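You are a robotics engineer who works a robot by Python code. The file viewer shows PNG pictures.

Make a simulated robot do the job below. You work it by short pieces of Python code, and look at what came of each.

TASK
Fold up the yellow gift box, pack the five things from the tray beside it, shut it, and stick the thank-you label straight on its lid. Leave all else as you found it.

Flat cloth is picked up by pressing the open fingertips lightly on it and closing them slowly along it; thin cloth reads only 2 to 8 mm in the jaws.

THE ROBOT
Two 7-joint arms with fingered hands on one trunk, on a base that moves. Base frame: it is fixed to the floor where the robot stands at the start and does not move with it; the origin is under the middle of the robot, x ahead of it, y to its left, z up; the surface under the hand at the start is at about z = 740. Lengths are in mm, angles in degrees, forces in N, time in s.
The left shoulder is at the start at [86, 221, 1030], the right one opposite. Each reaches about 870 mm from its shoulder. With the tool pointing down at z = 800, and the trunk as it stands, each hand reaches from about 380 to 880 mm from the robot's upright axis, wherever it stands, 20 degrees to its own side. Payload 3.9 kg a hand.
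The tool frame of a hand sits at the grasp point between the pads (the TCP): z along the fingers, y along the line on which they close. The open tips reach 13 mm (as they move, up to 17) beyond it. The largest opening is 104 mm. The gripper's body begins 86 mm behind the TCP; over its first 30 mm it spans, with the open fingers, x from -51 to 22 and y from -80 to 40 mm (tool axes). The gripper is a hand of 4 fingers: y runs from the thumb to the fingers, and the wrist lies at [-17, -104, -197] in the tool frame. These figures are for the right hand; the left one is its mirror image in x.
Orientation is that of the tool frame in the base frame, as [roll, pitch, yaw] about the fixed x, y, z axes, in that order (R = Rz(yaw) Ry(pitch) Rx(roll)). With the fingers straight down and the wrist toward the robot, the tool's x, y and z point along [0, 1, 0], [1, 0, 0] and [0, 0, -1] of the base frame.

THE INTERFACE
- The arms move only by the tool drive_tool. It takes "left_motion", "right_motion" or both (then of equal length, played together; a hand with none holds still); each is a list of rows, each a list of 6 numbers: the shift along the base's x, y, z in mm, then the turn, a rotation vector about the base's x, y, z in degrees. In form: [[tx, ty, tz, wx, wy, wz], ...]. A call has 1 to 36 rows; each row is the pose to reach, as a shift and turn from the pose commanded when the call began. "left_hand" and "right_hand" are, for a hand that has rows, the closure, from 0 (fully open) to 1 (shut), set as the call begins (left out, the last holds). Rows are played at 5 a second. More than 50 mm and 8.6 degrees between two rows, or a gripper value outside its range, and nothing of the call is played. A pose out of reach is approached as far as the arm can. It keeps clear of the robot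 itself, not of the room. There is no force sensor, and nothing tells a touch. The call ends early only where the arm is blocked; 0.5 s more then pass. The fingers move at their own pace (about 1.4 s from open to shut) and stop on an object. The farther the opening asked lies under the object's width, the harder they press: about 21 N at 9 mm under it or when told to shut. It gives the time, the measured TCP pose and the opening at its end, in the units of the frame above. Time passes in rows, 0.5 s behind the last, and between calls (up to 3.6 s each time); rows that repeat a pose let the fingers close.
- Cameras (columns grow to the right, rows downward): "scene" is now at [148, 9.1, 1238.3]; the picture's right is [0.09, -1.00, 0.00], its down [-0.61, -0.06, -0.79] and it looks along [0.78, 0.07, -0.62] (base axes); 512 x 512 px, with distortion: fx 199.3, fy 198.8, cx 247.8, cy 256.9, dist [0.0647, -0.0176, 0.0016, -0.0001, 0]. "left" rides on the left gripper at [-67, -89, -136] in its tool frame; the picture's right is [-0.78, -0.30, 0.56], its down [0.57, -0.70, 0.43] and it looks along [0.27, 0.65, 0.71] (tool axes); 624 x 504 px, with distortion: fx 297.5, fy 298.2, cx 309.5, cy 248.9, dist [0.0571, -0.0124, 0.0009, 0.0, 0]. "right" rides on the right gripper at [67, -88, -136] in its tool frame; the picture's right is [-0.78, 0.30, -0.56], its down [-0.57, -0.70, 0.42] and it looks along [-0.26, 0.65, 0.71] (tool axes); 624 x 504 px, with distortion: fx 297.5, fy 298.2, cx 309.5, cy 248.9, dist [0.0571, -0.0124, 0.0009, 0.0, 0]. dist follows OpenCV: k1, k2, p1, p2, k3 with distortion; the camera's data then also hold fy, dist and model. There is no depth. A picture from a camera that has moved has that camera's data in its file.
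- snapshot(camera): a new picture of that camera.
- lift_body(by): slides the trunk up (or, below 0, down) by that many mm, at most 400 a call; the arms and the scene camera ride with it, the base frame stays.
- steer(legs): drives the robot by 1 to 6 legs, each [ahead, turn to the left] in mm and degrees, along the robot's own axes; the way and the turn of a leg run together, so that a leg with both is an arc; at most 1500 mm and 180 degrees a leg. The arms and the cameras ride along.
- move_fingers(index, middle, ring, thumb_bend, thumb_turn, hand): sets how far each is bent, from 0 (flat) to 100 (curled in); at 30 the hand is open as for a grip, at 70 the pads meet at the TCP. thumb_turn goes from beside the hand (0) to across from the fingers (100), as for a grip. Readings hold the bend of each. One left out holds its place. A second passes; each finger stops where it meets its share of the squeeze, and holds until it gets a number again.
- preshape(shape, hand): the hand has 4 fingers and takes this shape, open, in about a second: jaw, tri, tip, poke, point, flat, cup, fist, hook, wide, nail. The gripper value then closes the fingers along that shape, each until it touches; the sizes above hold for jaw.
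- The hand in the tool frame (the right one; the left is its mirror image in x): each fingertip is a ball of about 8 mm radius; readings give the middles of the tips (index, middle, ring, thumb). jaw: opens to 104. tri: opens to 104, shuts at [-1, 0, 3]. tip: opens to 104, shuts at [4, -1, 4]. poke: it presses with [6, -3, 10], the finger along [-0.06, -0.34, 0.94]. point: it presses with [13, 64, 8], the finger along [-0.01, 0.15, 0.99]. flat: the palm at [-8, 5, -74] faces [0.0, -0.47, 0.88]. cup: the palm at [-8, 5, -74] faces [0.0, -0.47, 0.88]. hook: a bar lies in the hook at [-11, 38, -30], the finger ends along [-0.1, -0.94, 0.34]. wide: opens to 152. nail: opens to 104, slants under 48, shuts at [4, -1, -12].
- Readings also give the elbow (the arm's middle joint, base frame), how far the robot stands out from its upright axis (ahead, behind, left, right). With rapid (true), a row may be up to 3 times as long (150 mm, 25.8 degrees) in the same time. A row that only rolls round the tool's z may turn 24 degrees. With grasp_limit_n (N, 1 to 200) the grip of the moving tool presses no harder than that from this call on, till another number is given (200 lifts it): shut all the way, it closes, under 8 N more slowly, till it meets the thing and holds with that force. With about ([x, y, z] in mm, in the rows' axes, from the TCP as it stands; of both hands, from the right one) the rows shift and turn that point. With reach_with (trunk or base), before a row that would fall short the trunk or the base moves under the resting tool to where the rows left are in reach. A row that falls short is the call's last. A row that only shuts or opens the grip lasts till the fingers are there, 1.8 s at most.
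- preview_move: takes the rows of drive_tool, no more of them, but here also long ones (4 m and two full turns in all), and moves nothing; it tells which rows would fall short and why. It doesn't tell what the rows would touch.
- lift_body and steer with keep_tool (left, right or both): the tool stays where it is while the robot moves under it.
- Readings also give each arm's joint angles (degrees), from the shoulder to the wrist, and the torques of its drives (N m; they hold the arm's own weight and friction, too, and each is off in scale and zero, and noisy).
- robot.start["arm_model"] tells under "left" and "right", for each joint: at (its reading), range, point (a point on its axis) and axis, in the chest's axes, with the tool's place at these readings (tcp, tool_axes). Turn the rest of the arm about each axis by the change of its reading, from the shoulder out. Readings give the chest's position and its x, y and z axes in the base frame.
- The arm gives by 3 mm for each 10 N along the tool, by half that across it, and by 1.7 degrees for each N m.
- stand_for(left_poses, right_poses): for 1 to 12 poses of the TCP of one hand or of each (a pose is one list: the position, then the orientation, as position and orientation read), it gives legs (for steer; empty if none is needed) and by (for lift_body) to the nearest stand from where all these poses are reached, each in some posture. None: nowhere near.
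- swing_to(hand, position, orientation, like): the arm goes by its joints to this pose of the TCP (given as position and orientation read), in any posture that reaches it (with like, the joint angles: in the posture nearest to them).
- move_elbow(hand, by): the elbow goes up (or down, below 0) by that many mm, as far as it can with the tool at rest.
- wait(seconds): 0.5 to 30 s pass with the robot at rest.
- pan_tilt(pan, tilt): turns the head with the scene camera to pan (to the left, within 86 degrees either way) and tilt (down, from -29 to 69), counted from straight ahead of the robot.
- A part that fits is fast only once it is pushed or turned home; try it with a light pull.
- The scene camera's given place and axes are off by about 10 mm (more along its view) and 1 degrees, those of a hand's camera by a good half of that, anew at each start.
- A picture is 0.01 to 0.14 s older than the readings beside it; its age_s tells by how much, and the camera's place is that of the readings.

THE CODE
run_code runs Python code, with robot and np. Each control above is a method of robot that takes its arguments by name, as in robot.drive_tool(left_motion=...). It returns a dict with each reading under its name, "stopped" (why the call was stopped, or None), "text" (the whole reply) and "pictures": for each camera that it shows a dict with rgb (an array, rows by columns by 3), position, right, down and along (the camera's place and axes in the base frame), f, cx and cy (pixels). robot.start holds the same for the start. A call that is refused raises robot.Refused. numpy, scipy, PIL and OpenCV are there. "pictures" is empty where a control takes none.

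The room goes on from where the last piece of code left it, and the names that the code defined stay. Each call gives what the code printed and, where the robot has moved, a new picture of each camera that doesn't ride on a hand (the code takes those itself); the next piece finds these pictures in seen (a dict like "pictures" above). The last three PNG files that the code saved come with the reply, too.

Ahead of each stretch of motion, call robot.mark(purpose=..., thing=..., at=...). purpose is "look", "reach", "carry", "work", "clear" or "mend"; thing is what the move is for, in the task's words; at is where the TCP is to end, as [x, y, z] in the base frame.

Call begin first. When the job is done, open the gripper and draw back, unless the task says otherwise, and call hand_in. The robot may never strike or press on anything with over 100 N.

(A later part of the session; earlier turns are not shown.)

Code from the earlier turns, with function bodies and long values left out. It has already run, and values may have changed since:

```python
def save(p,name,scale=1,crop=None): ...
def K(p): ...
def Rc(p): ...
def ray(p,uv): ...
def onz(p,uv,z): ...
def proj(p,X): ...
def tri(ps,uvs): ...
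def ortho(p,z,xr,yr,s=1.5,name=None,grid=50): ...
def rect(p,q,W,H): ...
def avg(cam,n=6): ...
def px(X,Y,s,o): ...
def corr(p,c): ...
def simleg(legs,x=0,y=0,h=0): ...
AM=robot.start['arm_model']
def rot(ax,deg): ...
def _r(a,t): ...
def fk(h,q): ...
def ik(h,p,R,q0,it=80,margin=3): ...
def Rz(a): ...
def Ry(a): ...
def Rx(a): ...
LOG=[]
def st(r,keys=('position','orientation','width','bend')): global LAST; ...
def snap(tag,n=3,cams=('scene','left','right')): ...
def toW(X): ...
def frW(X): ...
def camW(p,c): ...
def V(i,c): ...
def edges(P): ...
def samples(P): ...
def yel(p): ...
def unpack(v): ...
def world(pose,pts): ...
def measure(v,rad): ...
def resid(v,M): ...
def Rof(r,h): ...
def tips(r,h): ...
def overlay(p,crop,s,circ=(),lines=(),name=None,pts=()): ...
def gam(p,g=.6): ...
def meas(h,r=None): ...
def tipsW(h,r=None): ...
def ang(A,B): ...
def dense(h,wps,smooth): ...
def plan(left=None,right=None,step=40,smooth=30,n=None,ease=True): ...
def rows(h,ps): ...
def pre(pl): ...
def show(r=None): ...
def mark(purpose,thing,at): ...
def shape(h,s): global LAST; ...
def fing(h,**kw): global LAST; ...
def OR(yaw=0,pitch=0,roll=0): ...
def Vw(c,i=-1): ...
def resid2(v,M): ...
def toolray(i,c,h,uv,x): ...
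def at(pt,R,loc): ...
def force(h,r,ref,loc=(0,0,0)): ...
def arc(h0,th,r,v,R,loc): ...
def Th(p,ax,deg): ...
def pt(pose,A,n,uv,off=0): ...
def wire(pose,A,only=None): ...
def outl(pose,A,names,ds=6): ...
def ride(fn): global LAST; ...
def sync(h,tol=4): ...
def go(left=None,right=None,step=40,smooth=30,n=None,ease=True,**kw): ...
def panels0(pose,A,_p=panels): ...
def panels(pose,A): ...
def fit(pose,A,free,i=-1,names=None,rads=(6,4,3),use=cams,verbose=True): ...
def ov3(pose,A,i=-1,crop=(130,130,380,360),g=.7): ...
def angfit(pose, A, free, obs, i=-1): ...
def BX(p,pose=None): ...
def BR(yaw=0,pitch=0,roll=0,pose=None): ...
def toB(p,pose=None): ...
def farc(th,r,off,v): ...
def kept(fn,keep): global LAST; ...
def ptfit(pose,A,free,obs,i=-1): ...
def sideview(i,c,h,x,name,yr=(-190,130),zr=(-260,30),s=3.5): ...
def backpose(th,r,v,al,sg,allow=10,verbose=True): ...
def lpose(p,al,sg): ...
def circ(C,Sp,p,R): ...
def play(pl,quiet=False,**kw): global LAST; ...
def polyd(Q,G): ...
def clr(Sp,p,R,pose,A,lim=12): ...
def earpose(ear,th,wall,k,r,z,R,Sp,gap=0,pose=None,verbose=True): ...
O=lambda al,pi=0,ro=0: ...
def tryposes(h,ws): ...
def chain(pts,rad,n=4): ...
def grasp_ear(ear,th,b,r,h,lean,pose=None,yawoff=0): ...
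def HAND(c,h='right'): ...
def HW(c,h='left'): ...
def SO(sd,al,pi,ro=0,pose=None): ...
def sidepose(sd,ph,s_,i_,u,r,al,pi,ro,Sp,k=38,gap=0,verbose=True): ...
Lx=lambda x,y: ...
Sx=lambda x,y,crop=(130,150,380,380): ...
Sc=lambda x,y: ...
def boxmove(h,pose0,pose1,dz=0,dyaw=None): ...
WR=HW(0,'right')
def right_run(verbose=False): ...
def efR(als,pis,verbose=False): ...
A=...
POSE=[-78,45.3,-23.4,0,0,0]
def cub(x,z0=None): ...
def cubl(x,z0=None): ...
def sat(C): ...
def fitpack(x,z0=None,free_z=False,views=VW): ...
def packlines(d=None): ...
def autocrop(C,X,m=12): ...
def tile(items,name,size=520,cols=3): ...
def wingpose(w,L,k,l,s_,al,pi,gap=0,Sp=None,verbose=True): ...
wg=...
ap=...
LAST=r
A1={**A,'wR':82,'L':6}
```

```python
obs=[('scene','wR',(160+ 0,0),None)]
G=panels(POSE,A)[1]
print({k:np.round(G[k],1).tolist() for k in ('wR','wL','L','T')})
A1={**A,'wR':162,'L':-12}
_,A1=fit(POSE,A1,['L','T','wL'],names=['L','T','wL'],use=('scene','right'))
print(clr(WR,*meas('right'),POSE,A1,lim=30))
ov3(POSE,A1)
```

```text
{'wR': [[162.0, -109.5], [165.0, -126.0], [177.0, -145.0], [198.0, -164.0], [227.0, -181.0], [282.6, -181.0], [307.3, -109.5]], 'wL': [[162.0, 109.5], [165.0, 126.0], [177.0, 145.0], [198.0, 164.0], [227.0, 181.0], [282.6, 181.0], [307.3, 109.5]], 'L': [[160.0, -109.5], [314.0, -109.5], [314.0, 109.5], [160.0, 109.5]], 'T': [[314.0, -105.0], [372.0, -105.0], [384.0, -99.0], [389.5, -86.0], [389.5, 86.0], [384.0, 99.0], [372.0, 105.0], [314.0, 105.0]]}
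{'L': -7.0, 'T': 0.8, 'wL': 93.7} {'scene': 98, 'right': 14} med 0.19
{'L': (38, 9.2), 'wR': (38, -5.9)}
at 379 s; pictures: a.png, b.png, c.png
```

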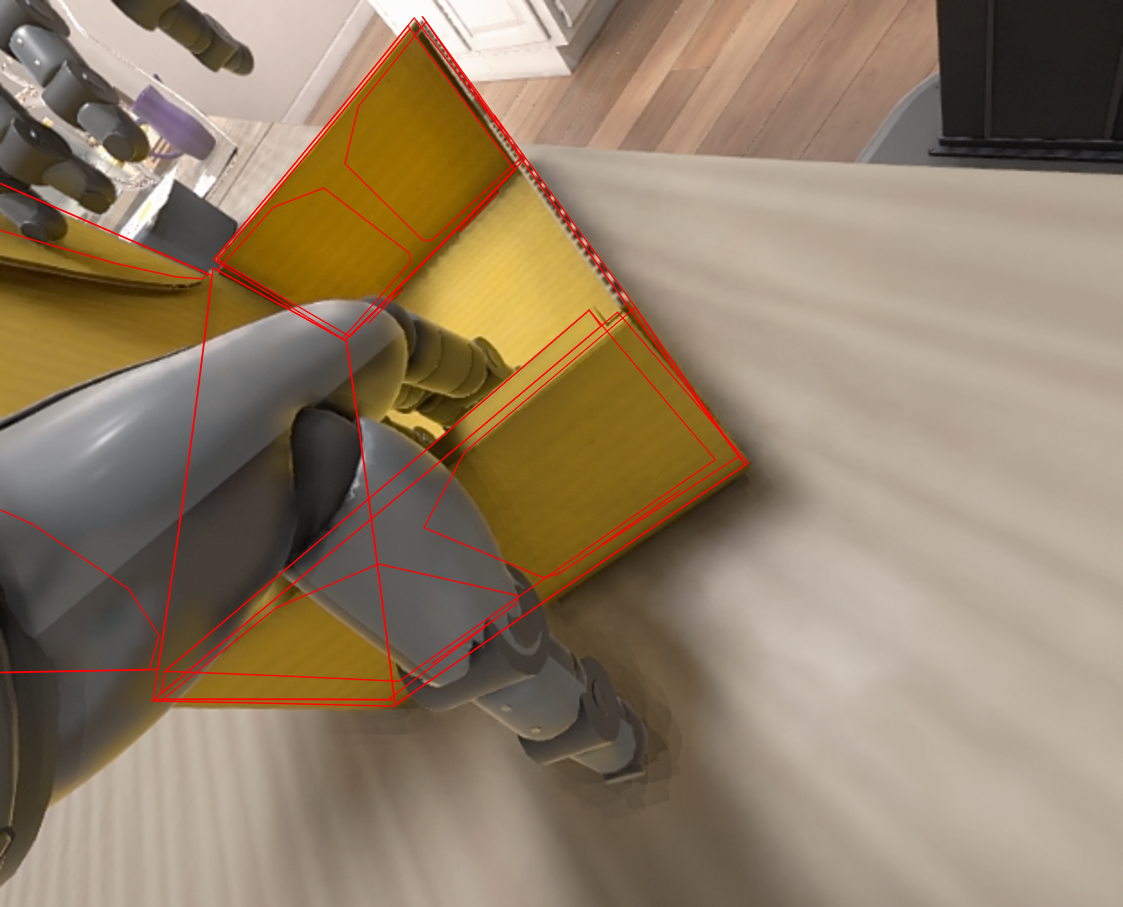

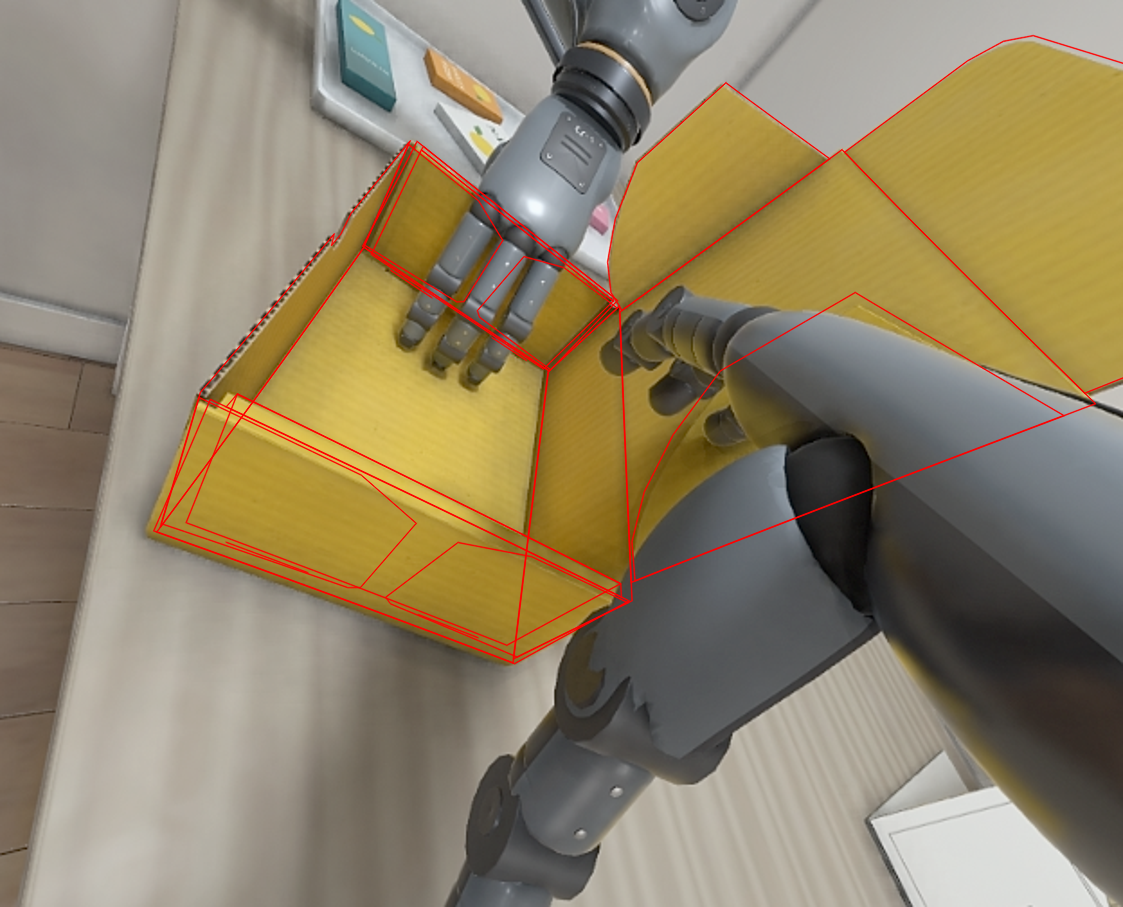

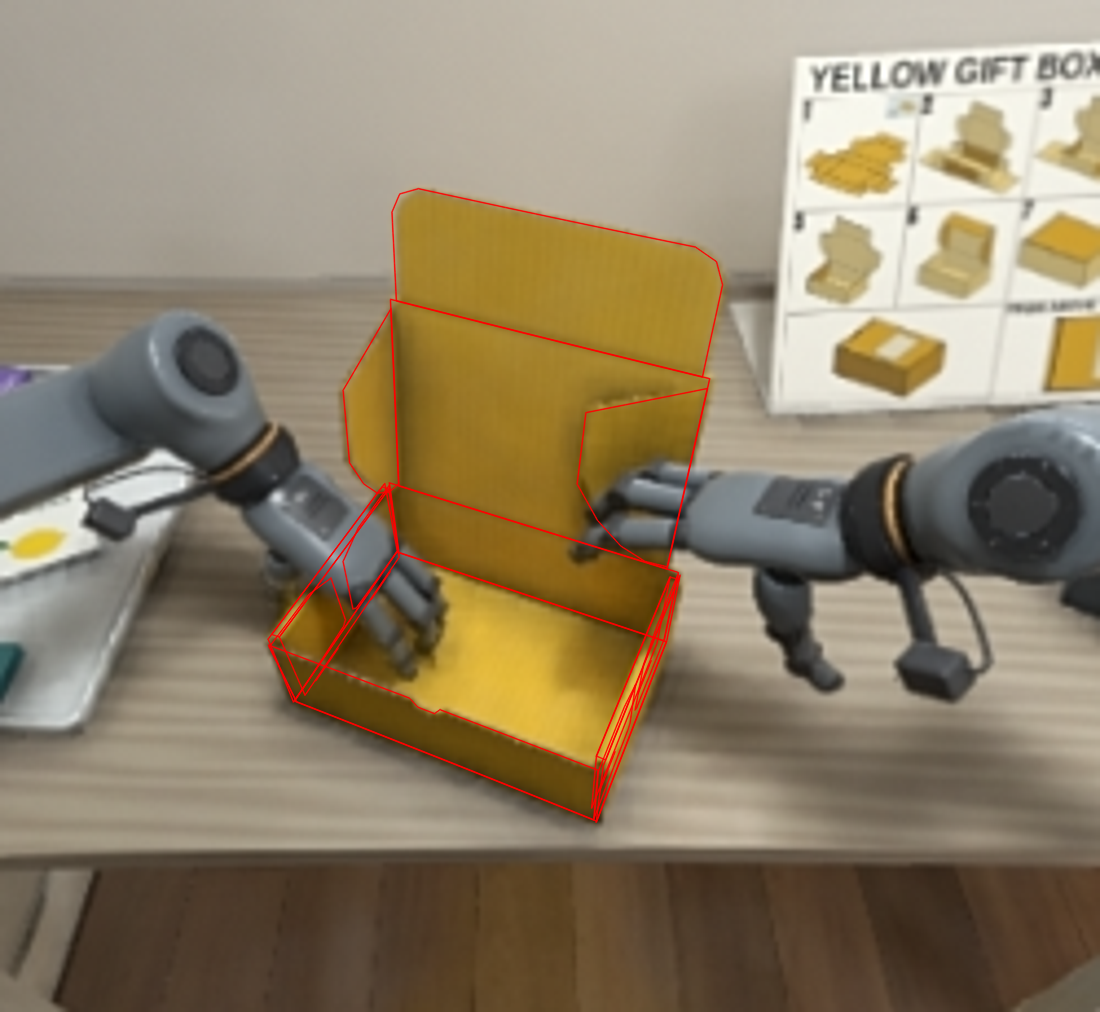

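```python
A={**A,'L':-7,'wR':168,'wL':93}
CH0=toW(LAST['chest position']);print(CH0)
rng=np.random.default_rng(0)
def best(h,p,R,ch,hd=0,n=14,verbose=False):
    Rc_=Rz(hd);pc=Rc_.T@(np.array(p,float)-ch);RR=Rc_.T@R;rg=np.array(AM[h]['range']);out=[]
    seeds=[LAST[h+'_joint angles'],AM[h]['at']]+[[rng.uniform(0,100),rng.uniform(20,100),rng.uniform(-90,20),rng.uniform(40,130),rng.uniform(-120,120),rng.choice([-1,1])*rng.uniform(30,100),rng.uniform(-150,150)] for _ in range(n)]
    for s in seeds:
        q,e=ik(h,pc,RR,s,it=40)
        if e<1:
            m=np.minimum(q-rg[:,0],rg[:,1]-q).min();el=Rc_@fk(h,q)[2][3]+ch;out.append((m,q,el))
    if not out:return None
    o={}
    for sg in(1,-1):
        c=[x for x in out if np.sign(x[1][5])==sg and x[2][2]>70 and x[2][1]<560]
        if c:o[sg]=max(c,key=lambda x:x[0])
    return o
def rep(name,h,p,R,ch,hd=0):
    o=best(h,p,R,ch,hd)
    print(' ',name,'NONE' if not o else ' | '.join(f"{sg:+d} m={x[0]:.0f} q={x[1].round().astype(int).tolist()} el={x[2].round().astype(int).tolist()}" for sg,x in o.items()))
ch=CH0+[170,0,0]
for nm,p,y in [('straws',(-78,474,12),-2),('orange',(47,551,12),2),('napk',(57,437,12),27),('pink',(197,453,12),-23),('pink',(197,453,12),66),('purple',(234,541,12),-9),('purple',(234,541,12),81)]:
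    rep(f'{nm} {y}','left',p,OR(y),ch)
for B in ([60,40,0],[0,20,0]):
    print(B)
    for y in(0,-30):rep(f'place {y}','left',BX((0,0,15),B),BR(y,0,0,B),ch)
    rep('tuck0','right',BX((90,-40,298),B),BR(0,5,0,B),ch)
    rep('tuck1','right',BX((30,-40,255),B),BR(0,65,0,B),ch)
    rep('entry','right',BX((-75,-40,110),B),BR(0,40,0,B),ch)
    rep('label','right',BX((-50,-15,100),B),BR(0,55,0,B),ch)
    rep('back','left',BX((95,70,55),B),SO('L',0,20,0,B),ch)
rep('disp','right',(-85,-405,63),OR(-32,55),ch)
print(toW([564,-280,806]),toW([599,-210,806]),toW([460,-234,803]),toW([492,-162,803]))
```

```text
[-602.05267358   19.28836498  383.31924124]
  straws -2 +1 m=4 q=[-45, 143, -17, 129, 136, 29, -10] el=[-241, 440, 551] | -1 m=27 q=[9, 120, -60, 115, -120, -2, -135] el=[-351, 505, 507]
  orange 2 +1 m=44 q=[45, 103, -97, 96, 0, 2, 102] el=[-316, 525, 438] | -1 m=42 q=[-11, 43, 16, 102, 48, -63, -5] el=[-387, 445, 176]
  napk 27 +1 m=30 q=[9, 90, -32, 107, -134, 48, -112] el=[-318, 530, 374] | -1 m=28 q=[-11, 43, -5, 116, 14, -70, 49] el=[-389, 438, 170]
  pink -23 +1 m=44 q=[41, 72, -64, 59, -54, 35, 128] el=[-215, 491, 326] | -1 m=63 q=[38, 73, -54, 81, 92, -36, -15] el=[-224, 497, 328]
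  pink 66 +1 m=42 q=[78, 65, -105, 67, -113, 59, -80] el=[-132, 438, 405] | -1 m=39 q=[46, 64, -67, 85, 39, -76, 109] el=[-182, 465, 309]
  purple -9 +1 m=36 q=[56, 66, -94, 38, -23, 33, 120] el=[-169, 464, 334] | -1 m=55 q=[46, 66, -56, 57, 96, -37, -18] el=[-186, 472, 319]
  purple 81 +1 m=31 q=[59, 52, -60, 35, -133, 69, -96] el=[-122, 413, 323] | -1 m=45 q=[60, 56, -82, 56, 55, -70, 108] el=[-131, 424, 325]
[60, 40, 0]
  place 0 +1 m=13 q=[53, 44, -67, 110, -151, 78, -102] el=[-123, 387, 276] | -1 m=30 q=[13, 16, -48, 112, -10, -85, 54] el=[-274, 297, 111]
  place -30 +1 m=10 q=[120, 23, -137, 109, -154, 25, -48] el=[-83, 204, 537] | -1 m=30 q=[6, 10, -36, 114, 5, -76, 12] el=[-306, 274, 100]
  tuck0 +1 m=37 q=[95, 55, -71, 99, -113, 78, -113] el=[-98, -335, 482] | -1 m=25 q=[129, 55, -116, 119, 73, -55, 97] el=[-148, -299, 601]
  tuck1 +1 m=7 q=[-19, -7, -32, 137, 130, 25, -153] el=[-426, -150, 105] | -1 m=25 q=[0, 12, -45, 119, -79, -47, 74] el=[-343, -242, 96]
  entry +1 m=3 q=[-48, -6, -39, 141, 137, 25, -164] el=[-553, -130, 169] | -1 m=21 q=[-37, 1, -49, 123, -82, -36, 61] el=[-521, -173, 138]
  label +1 m=13 q=[-27, 9, -48, 131, 96, 38, -114] el=[-481, -218, 117] | -1 m=34 q=[-6, 22, -60, 110, -87, -60, 93] el=[-379, -289, 106]
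  back +1 m=60 q=[62, 53, -87, 67, -21, 53, 75] el=[-122, 413, 323] | -1 m=43 q=[37, 37, -28, 82, 100, -72, -66] el=[-164, 384, 216]
[0, 20, 0]
  place 0 +1 m=31 q=[103, 31, -115, 113, -132, 62, -57] el=[-59, 260, 469] | -1 m=23 q=[23, 30, -67, 121, -3, -91, 77] el=[-229, 355, 148]
  place -30 +1 m=21 q=[102, 40, -117, 117, -143, 42, -80] el=[-69, 307, 476] | -1 m=22 q=[0, 14, -45, 122, -1, -77, 19] el=[-339, 291, 98]
  tuck0 +1 m=20 q=[75, 54, -46, 113, -123, 95, -114] el=[-102, -363, 403] | -1 m=13 q=[67, 50, -51, 130, 48, -102, 81] el=[-101, -356, 356]
  tuck1 +1 m=3 q=[140, 5, -126, 132, -137, 112, -10] el=[-158, -52, 585] | -1 m=16 q=[-30, -3, -41, 128, -103, -22, 79] el=[-486, -163, 122]
  entry +1 m=4 q=[120, -2, -120, 133, -134, 111, -8] el=[-108, -44, 490] | -1 m=13 q=[-29, 25, -59, 131, -82, -54, 75] el=[-501, -294, 142]
  label +1 m=3 q=[-63, -9, -56, 132, 29, 16, -70] el=[-595, -97, 228] | -1 m=27 q=[-18, 26, -60, 117, -98, -58, 97] el=[-446, -306, 124]
  back +1 m=61 q=[42, 54, -59, 80, -50, 54, 92] el=[-173, 438, 266] | -1 m=44 q=[29, 45, -32, 100, 100, -64, -59] el=[-200, 420, 214]
  disp +1 m=4 q=[-52, -19, 3, 132, 15, 9, -19] el=[-545, -92, 179] | -1 m=25 q=[-40, 77, -33, 119, -71, -83, 141] el=[-459, -474, 328]
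[  -1.44902769 -537.34532116   65.01924124] [  42.45403398 -472.55704154   65.01924124] [ -98.49508348 -478.06578797   62.01924124] [ -57.3028971  -410.9002925    62.01924124]
at 379 s; pictures: none, as the robot has not moved
```

```python
for fw in (130,):
    ch=CH0+[fw,0,0];print('fw',fw)
    for nm,p,y in [('straws',(-78,474,12),-2),('orange',(47,551,12),2),('napk',(57,437,12),27),('pink',(197,453,12),66),('purple',(234,541,12),81)]:
        rep(f'{nm} {y}','left',p,OR(y),ch)
    for B in ([25,90,0],):
        for y,v_ in((0,-38),(0,48)):rep(f'place {y}','left',BX((0,v_,15),B),BR(y,0,0,B),ch)
        rep('over','left',BX((-40,100,130),B),BR(0,0,0,B),ch)
ch=CH0
for B in ([25,90,0],):
    print(B)
    rep('tuck0','right',BX((90,-40,298),B),BR(0,5,0,B),ch)
    rep('tuck1','right',BX((30,-40,255),B),BR(0,65,0,B),ch)
    rep('entry','right',BX((-75,-40,110),B),BR(0,40,0,B),ch)
    rep('label','right',BX((-50,-15,100),B),BR(0,55,0,B),ch)
    rep('back','left',BX((95,70,55),B),SO('L',0,20,0,B),ch)
    rep('Ltuck0','left',BX((90,0,298),B),BR(0,5,0,B),ch)
    rep('Ltuck1','left',BX((30,0,255),B),BR(0,65,0,B),ch)
    rep('Lentry','left',BX((-75,0,110),B),BR(0,40,0,B),ch)
    rep('Rback','right',BX((95,-70,55),B),SO('R',0,20,0,B),ch)
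    rep('place','left',BX((0,0,45),B),BR(0,0,0,B),ch)
rep('straws','left',(-78,474,12),OR(-2),ch)
rep('disp','right',(-68,-450,63),OR(-32,55),ch)
```

```text
fw 130
  straws -2 +1 m=15 q=[-29, 39, 28, 108, -119, 60, 157] el=[-518, 427, 189] | -1 m=19 q=[-38, 56, 12, 125, 47, -47, 12] el=[-529, 475, 258]
  orange 2 +1 m=25 q=[27, 95, -68, 80, -48, 16, 147] el=[-343, 528, 398] | -1 m=49 q=[-4, 45, 11, 95, 48, -61, -3] el=[-390, 452, 182]
  napk 27 +1 m=35 q=[71, 90, -101, 100, -129, 38, -99] el=[-279, 507, 437] | -1 m=35 q=[-3, 42, -7, 109, 15, -70, 48] el=[-389, 434, 165]
  pink 66 +1 m=41 q=[78, 57, -106, 53, -107, 57, -87] el=[-147, 409, 391] | -1 m=42 q=[53, 58, -73, 73, 43, -73, 106] el=[-189, 438, 311]
  purple 81 NONE
  place 0 +1 m=22 q=[72, 48, -87, 108, -142, 68, -89] el=[-130, 377, 358] | -1 m=31 q=[9, 12, -44, 111, -12, -84, 48] el=[-332, 280, 103]
  place 0 +1 m=24 q=[87, 60, -107, 114, -140, 54, -82] el=[-150, 409, 433] | -1 m=27 q=[-3, 5, -28, 117, -14, -79, 26] el=[-390, 253, 93]
  over +1 m=12 q=[35, 78, -37, 132, -130, 73, -118] el=[-282, 508, 351] | -1 m=6 q=[1, 11, -22, 138, -4, -100, 24] el=[-368, 289, 98]
[25, 90, 0]
  tuck0 -1 m=48 q=[100, 35, -86, 79, 66, -67, 73] el=[-232, -237, 474]
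  tuck1 +1 m=8 q=[10, -15, -20, 110, 125, 27, -145] el=[-458, -118, 115] | -1 m=48 q=[43, 25, -61, 93, -54, -67, 94] el=[-311, -276, 199]
  entry +1 m=23 q=[9, 11, -39, 119, 141, 62, -132] el=[-461, -238, 103] | -1 m=39 q=[21, 20, -61, 105, -46, -71, 79] el=[-406, -269, 128]
  label +1 m=3 q=[106, 4, -125, 94, -161, 97, -35] el=[-242, -94, 438] | -1 m=42 q=[28, 19, -68, 89, -62, -70, 100] el=[-377, -259, 140]
  back NONE
  Ltuck0 +1 m=38 q=[103, 49, -89, 68, -98, 59, -134] el=[-257, 339, 500] | -1 m=37 q=[78, 43, -58, 88, 50, -78, 59] el=[-243, 348, 388]
  Ltuck1 +1 m=16 q=[49, 52, -57, 119, 148, 71, -91] el=[-315, 422, 287] | -1 m=41 q=[24, 29, -42, 103, -60, -49, 89] el=[-387, 355, 155]
  Lentry +1 m=4 q=[30, 50, -52, 128, 160, 73, -102] el=[-377, 433, 223] | -1 m=28 q=[12, 35, -53, 116, -43, -62, 80] el=[-451, 386, 143]
  Rback NONE
  place +1 m=19 q=[50, 40, -50, 87, -145, 69, -129] el=[-293, 376, 263] | -1 m=45 q=[54, 44, -71, 99, 29, -67, 76] el=[-291, 384, 275]
  straws +1 m=19 q=[0, 30, 28, 90, -137, 70, 153] el=[-504, 398, 139] | -1 m=39 q=[-5, 44, 4, 105, 43, -62, 4] el=[-528, 447, 177]
  disp +1 m=28 q=[-14, 63, -16, 116, 133, 60, -73] el=[-559, -458, 246] | -1 m=47 q=[-17, 50, -16, 97, -71, -50, 124] el=[-582, -420, 195]
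at 379 s; pictures: none, as the robot has not moved
```

```python
out=(BX((25,-240,118)),wg[3][1])
mark('clear','right wing of the lid',out[0])
go(right=[wg[6],wg[5],wg[4],out],step=30,smooth=15,quiet=True)
pl_=(BX((-22,117.5,25)),SO('L',0,0))
print(clr(HW(.32,'left'),*pl_,POSE,{**A,'wR':100,'L':-5}),clr(HAND(.93,'left'),*pl_,POSE,{**A,'wR':100,'L':-5}))
snap('wing_done')
P1,A1=fit(POSE,{**A,'wR':100,'L':-4},['L','T','wL','wR'],names=['L','T','wL','wR'])
ov3(POSE,A1);show()
```

```text
{'base': (25, 11.3)} {'base': (25, 10.6), 'oL': (51, 0.4), 'sL': (42, 11.3), 'iL': (12, -1.6), 'eFL': (51, 2.4), 'eBL': (38, 4.1)}
{'L': -4.0, 'T': 1.2, 'wL': 93.6, 'wR': 93.0} {'scene': 135, 'left': 5, 'right': 51} med 0.24
t=380.4 stop=None
 left: p=[-48.3 153.4  16.4] err=[ 1.4 -4.8 16.4] [-3.4  0.2  0.4] w=96.6 bend=[32.0, 30.0, 31.0, 36.0, 98.0] elbow=[-286.  399.  304.]
    tips=[[-83.9, 104.5, 10.8], [-62.3, 94.4, 11.0], [-40.8, 85.2, 14.1], [-24.2, 207.4, 18.3]]
    q=[56.5, 48.9, -70.2, 63.8, -63.7, 72.2, 79.1] tq=[8.2, 4.89, -3.92, -0.15, -2.63, -1.08, 0.23]
 right: p=[-151.  -184.5  118.9] err=[-0.7  0.4  0.9] [ 0.2 -0.2 -0.2] w=152.0 bend=[14.0, 16.0, 13.0, 0.0, 96.0] elbow=[-462. -488.  415.]
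    tips=[[-133.5, -106.4, 147.1], [-109.5, -115.2, 147.4], [-85.7, -126.9, 151.5], [-184.7, -262.3, 117.6]]
    q=[36.4, 96.1, -62.7, 115.4, -40.8, 32.2, 104.7] tq=[9.32, 8.59, 8.37, 0.51, 0.94, -0.09, 0.07]
at 381 s; pictures: scene, a.png, b.png, c.png
```

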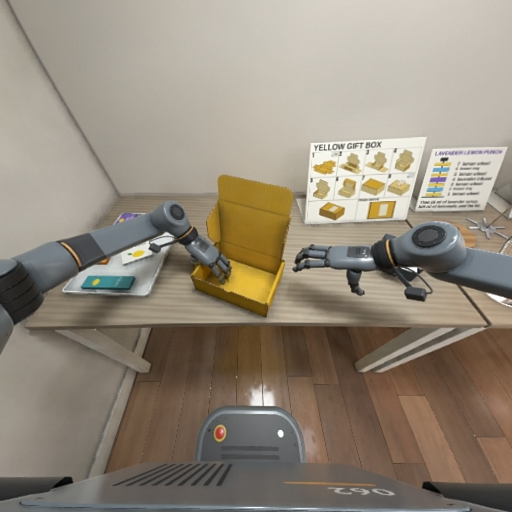

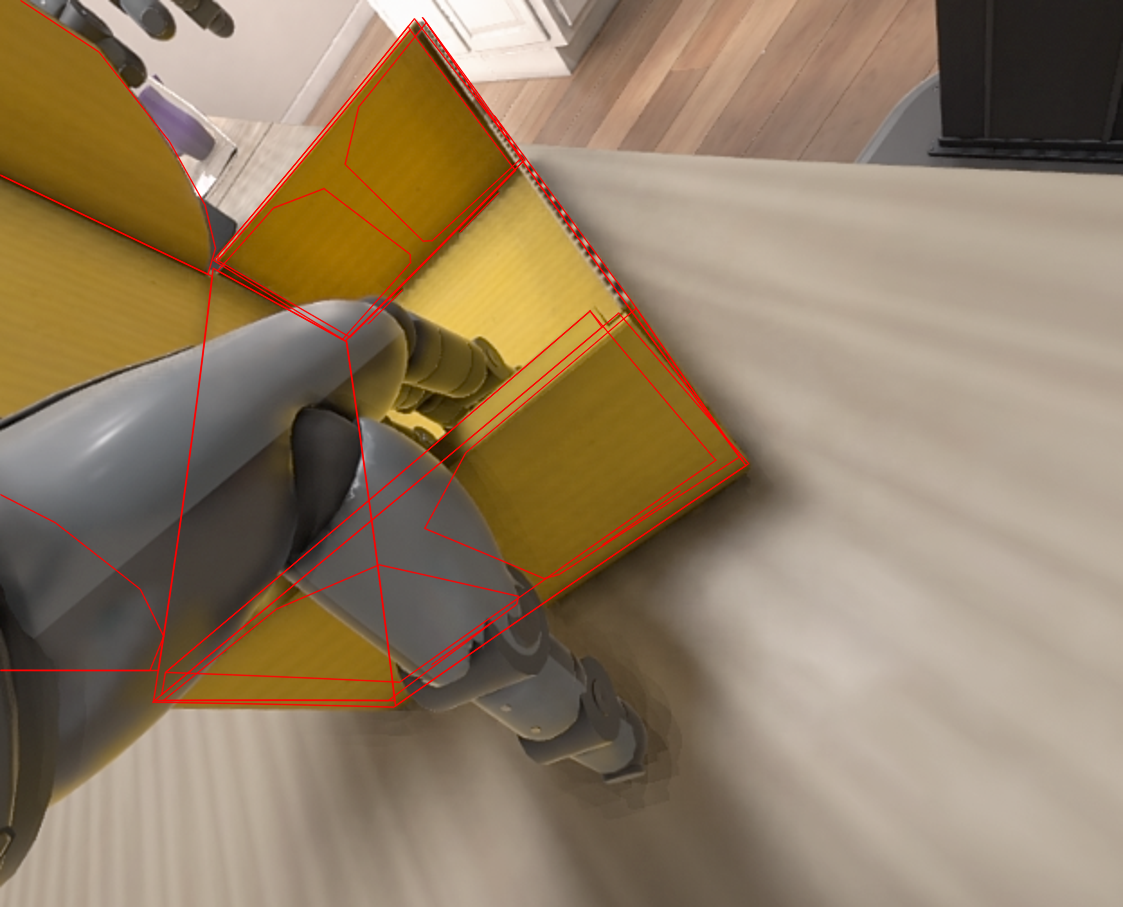

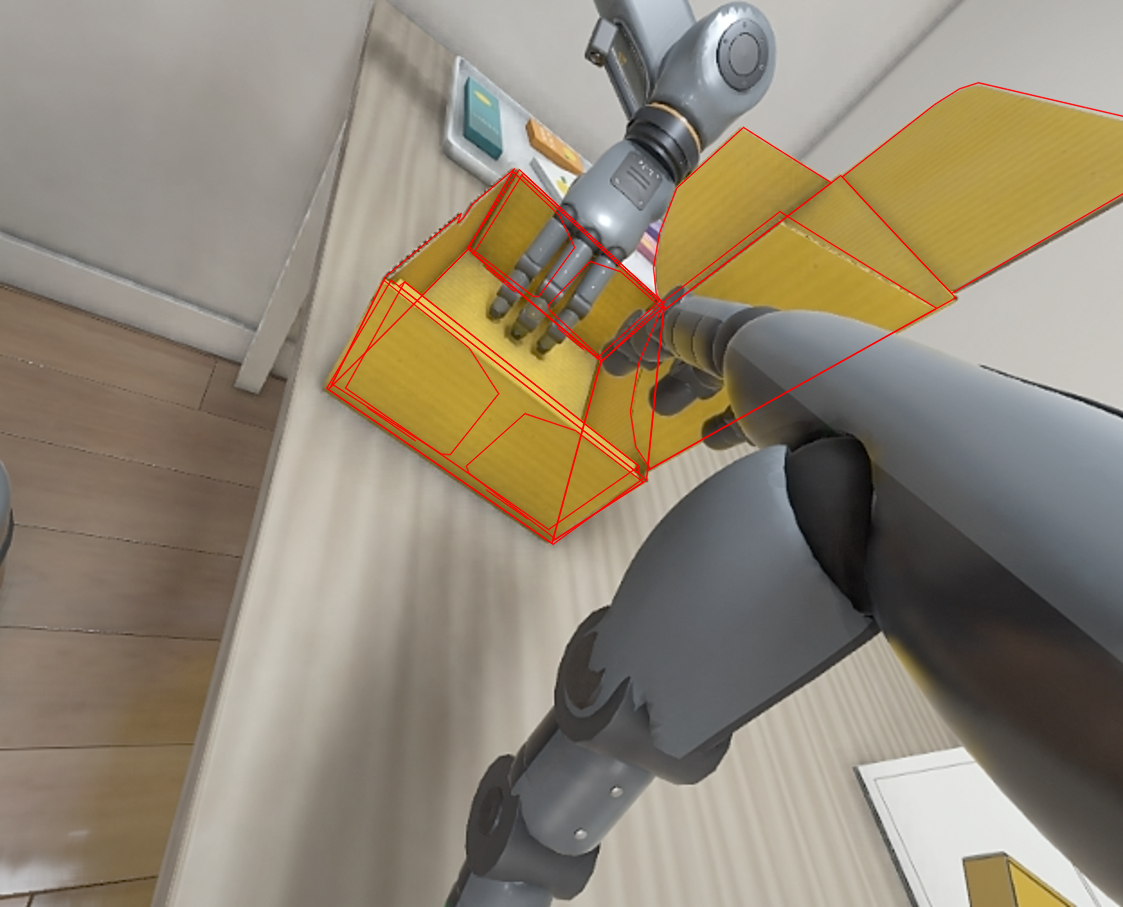

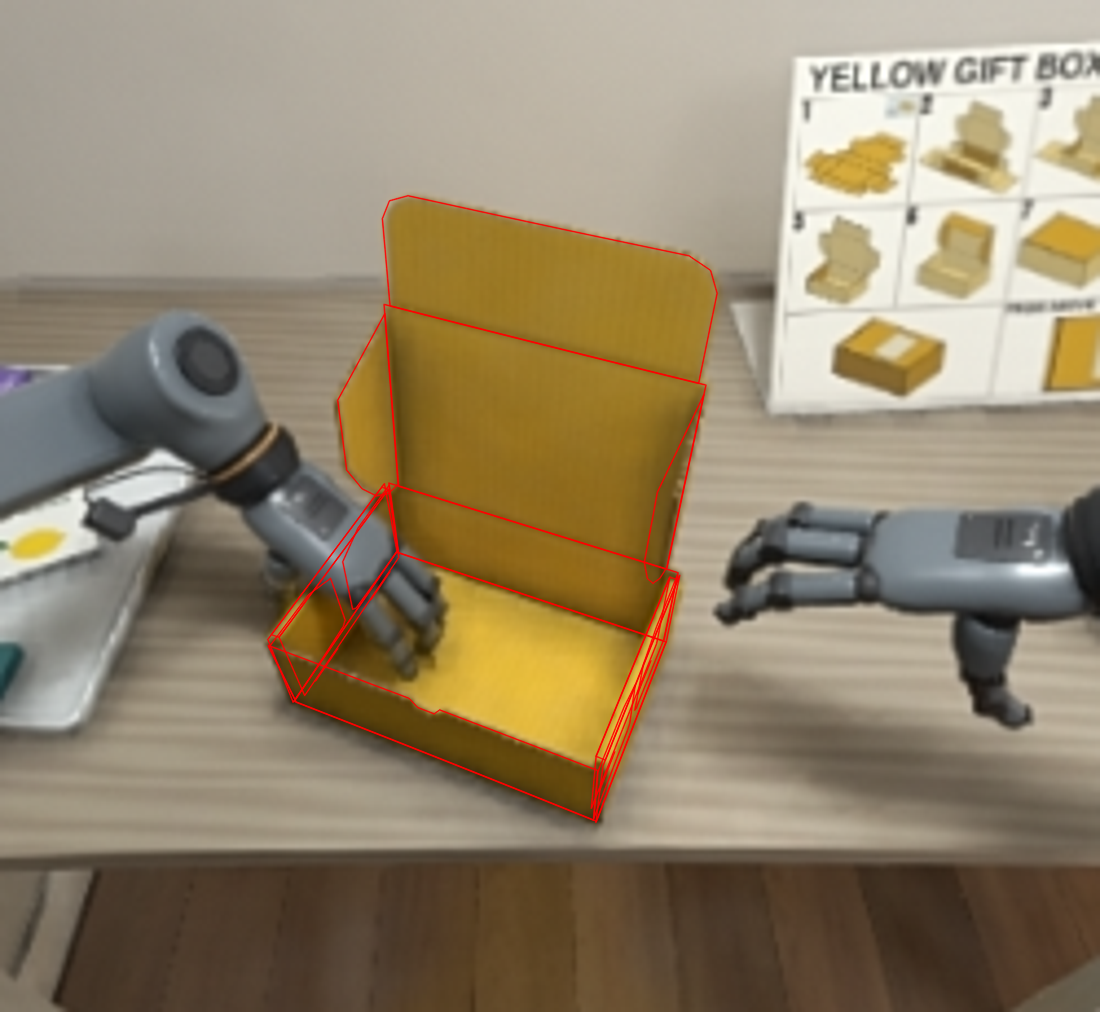

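```python
A=A1
mark('reach','left wall of the gift box',pl_[0])
go(left=[pl_],n=3,quiet=True)
r=robot.drive_tool(left_motion=[[0,0,0,0,0,0]],left_hand=1);LAST=r;print(r['left_width'],r['left_bend'])
if r['left_width']<14:
    PT=[-78,85,0,0,0,0]
    tg=boxmove('left',POSE,PT,dz=1,dyaw=23.4+5)
    mark('carry','gift box, square to the table',tg[0])
    go(left=[tg],step=22)
snap('squared')
P1,A1=fit(PT,A,['u','v','yaw','L'],rads=(10,6,4,3))
ov3(P1,A1)
```

```text
4.4 [70.0, 70.0, 70.0, 67.0, 100.0]
t=388.8 stop=None
 left: p=[-100.   202.9   26.2] err=[-0.   0.4  0.2] [-0.1 -0.1  0.2] w=1.7 bend=[70.0, 70.0, 70.0, 67.0, 100.0] elbow=[-370.  482.  323.]
    tips=[[-106.0, 194.7, 22.2], [-88.9, 197.3, 22.4], [-68.9, 199.4, 26.0], [-101.3, 216.6, 23.3]]
    q=[43.1, 70.5, -64.9, 89.9, -61.6, 51.2, 103.3] tq=[18.21, 6.22, 9.34, 2.93, 0.8, -0.35, 0.36]
 right: p=[-148.7 -185.   117.9] err=[ 1.7 -0.1 -0.1] [-0.1  0.  -0.1] w=152.0 bend=[14.0, 16.0, 13.0, 0.0, 96.0] elbow=[-462. -488.  415.]
    tips=[[-131.2, -106.7, 145.6], [-107.2, -115.5, 145.8], [-83.3, -127.1, 149.9], [-182.2, -262.8, 117.2]]
    q=[36.5, 96.1, -62.8, 115.4, -40.9, 32.3, 104.9] tq=[9.09, 9.58, 8.65, 0.91, 0.92, -0.19, 0.11]
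{'u': -64.0, 'v': 88.7, 'yaw': 8.0, 'L': -3.2} {'scene': 337, 'left': 148, 'right': 238} med 0.52
at 389 s; pictures: scene, a.png, b.png, c.png
```

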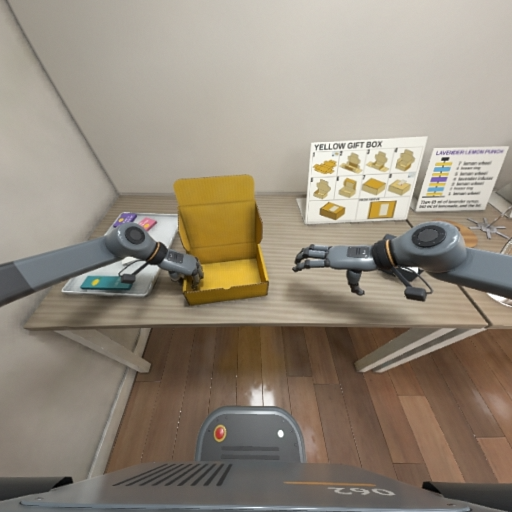

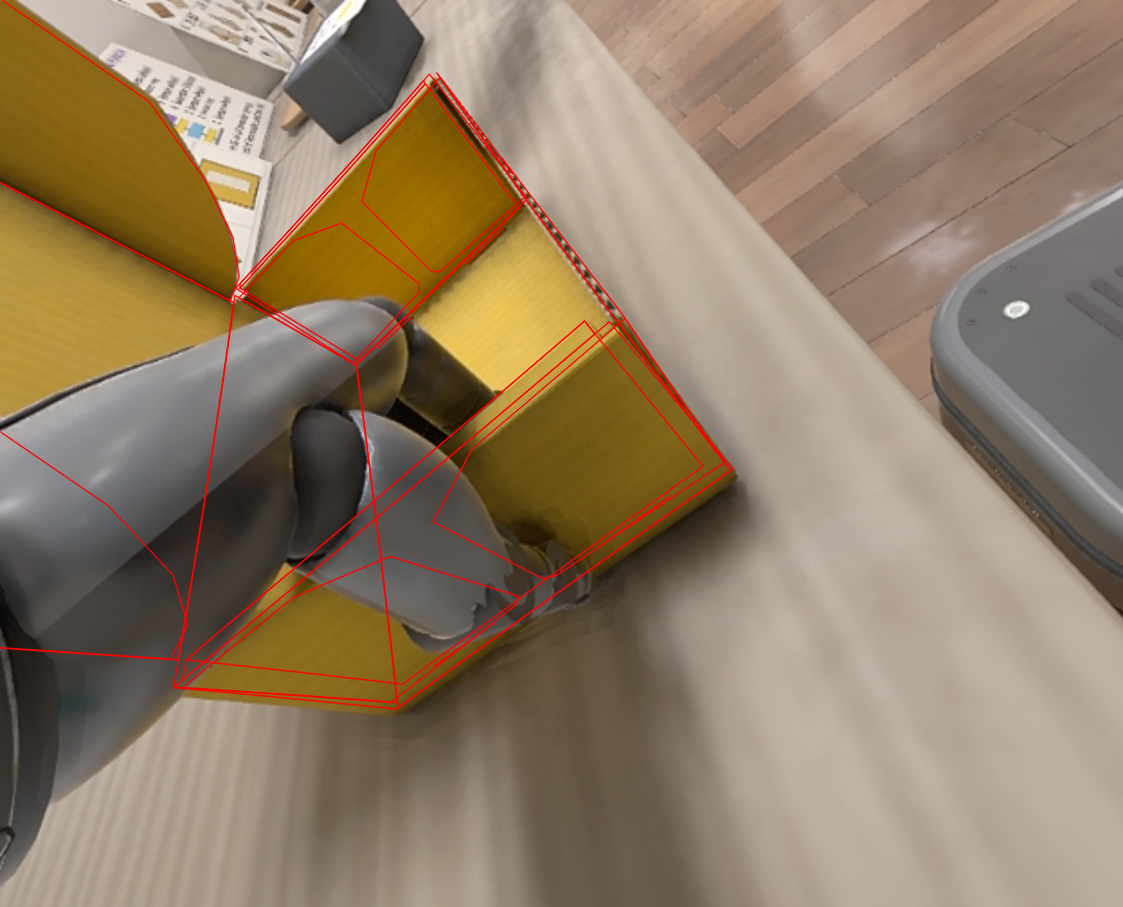

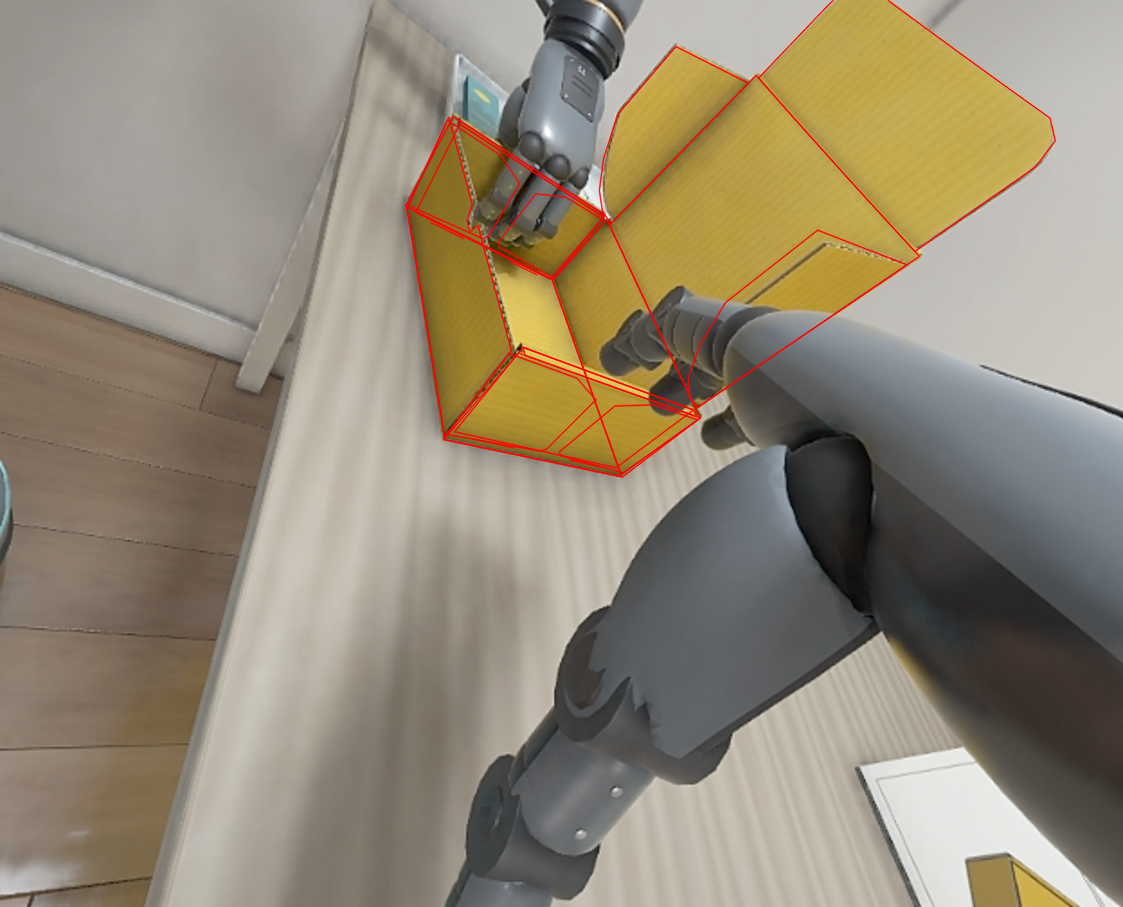

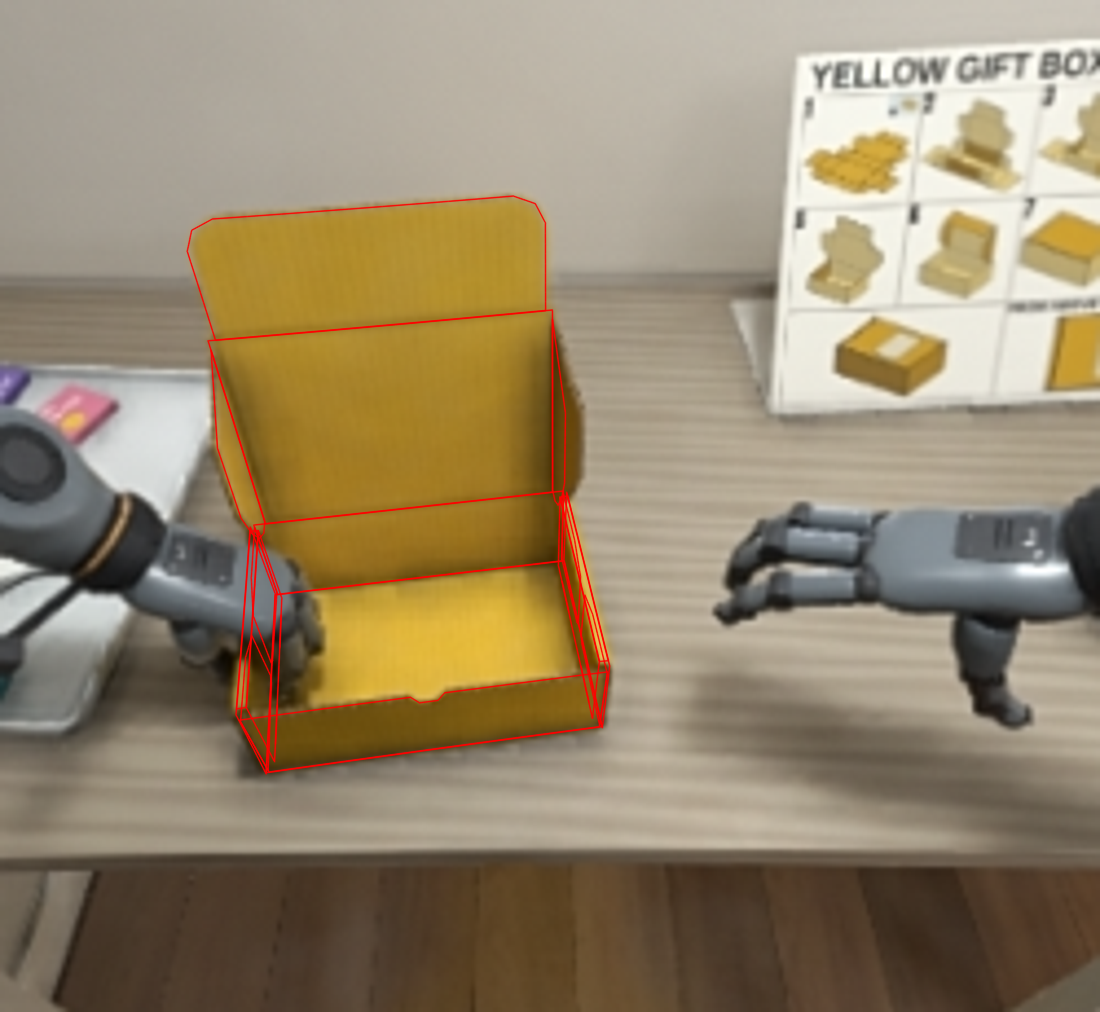

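```python
POSE_old=POSE;POSE=P1;A=A1
_,A2=fit(POSE,{**A,'wR':80,'wL':88},['wL','wR','L'],names=['L','T','wL','wR'],rads=(5,4,3))
_,A3=fit(POSE,{**A,'wR':80,'wL':88},['wL','wR','L'],names=['L','T','wL','wR'],rads=(5,4,3),use=('scene',))
ov3(POSE,A2)
for i,P_ in((-2,POSE_old),):
    fit(P_,{**A,'wR':80,'wL':88},['wL','wR','L'],i=i,names=['L','T','wL','wR'],rads=(5,4,3))
print([l['tag'] for l in LOG[-6:]])
```

```text
{'wL': 92.3, 'wR': 85.9, 'L': -3.3} {'scene': 112, 'left': 17, 'right': 47} med 0.26
{'wL': 92.5, 'wR': 85.7, 'L': -3.3} {'scene': 112} med 0.14
{'wL': 93.7, 'wR': 80.1, 'L': -4.0} {'scene': 129, 'left': 1, 'right': 45} med 0.23
['rel_r', 'ap', 'wg3', 'wg7', 'wing_done', 'squared']
at 389 s; pictures: a.png, b.png, c.png
```

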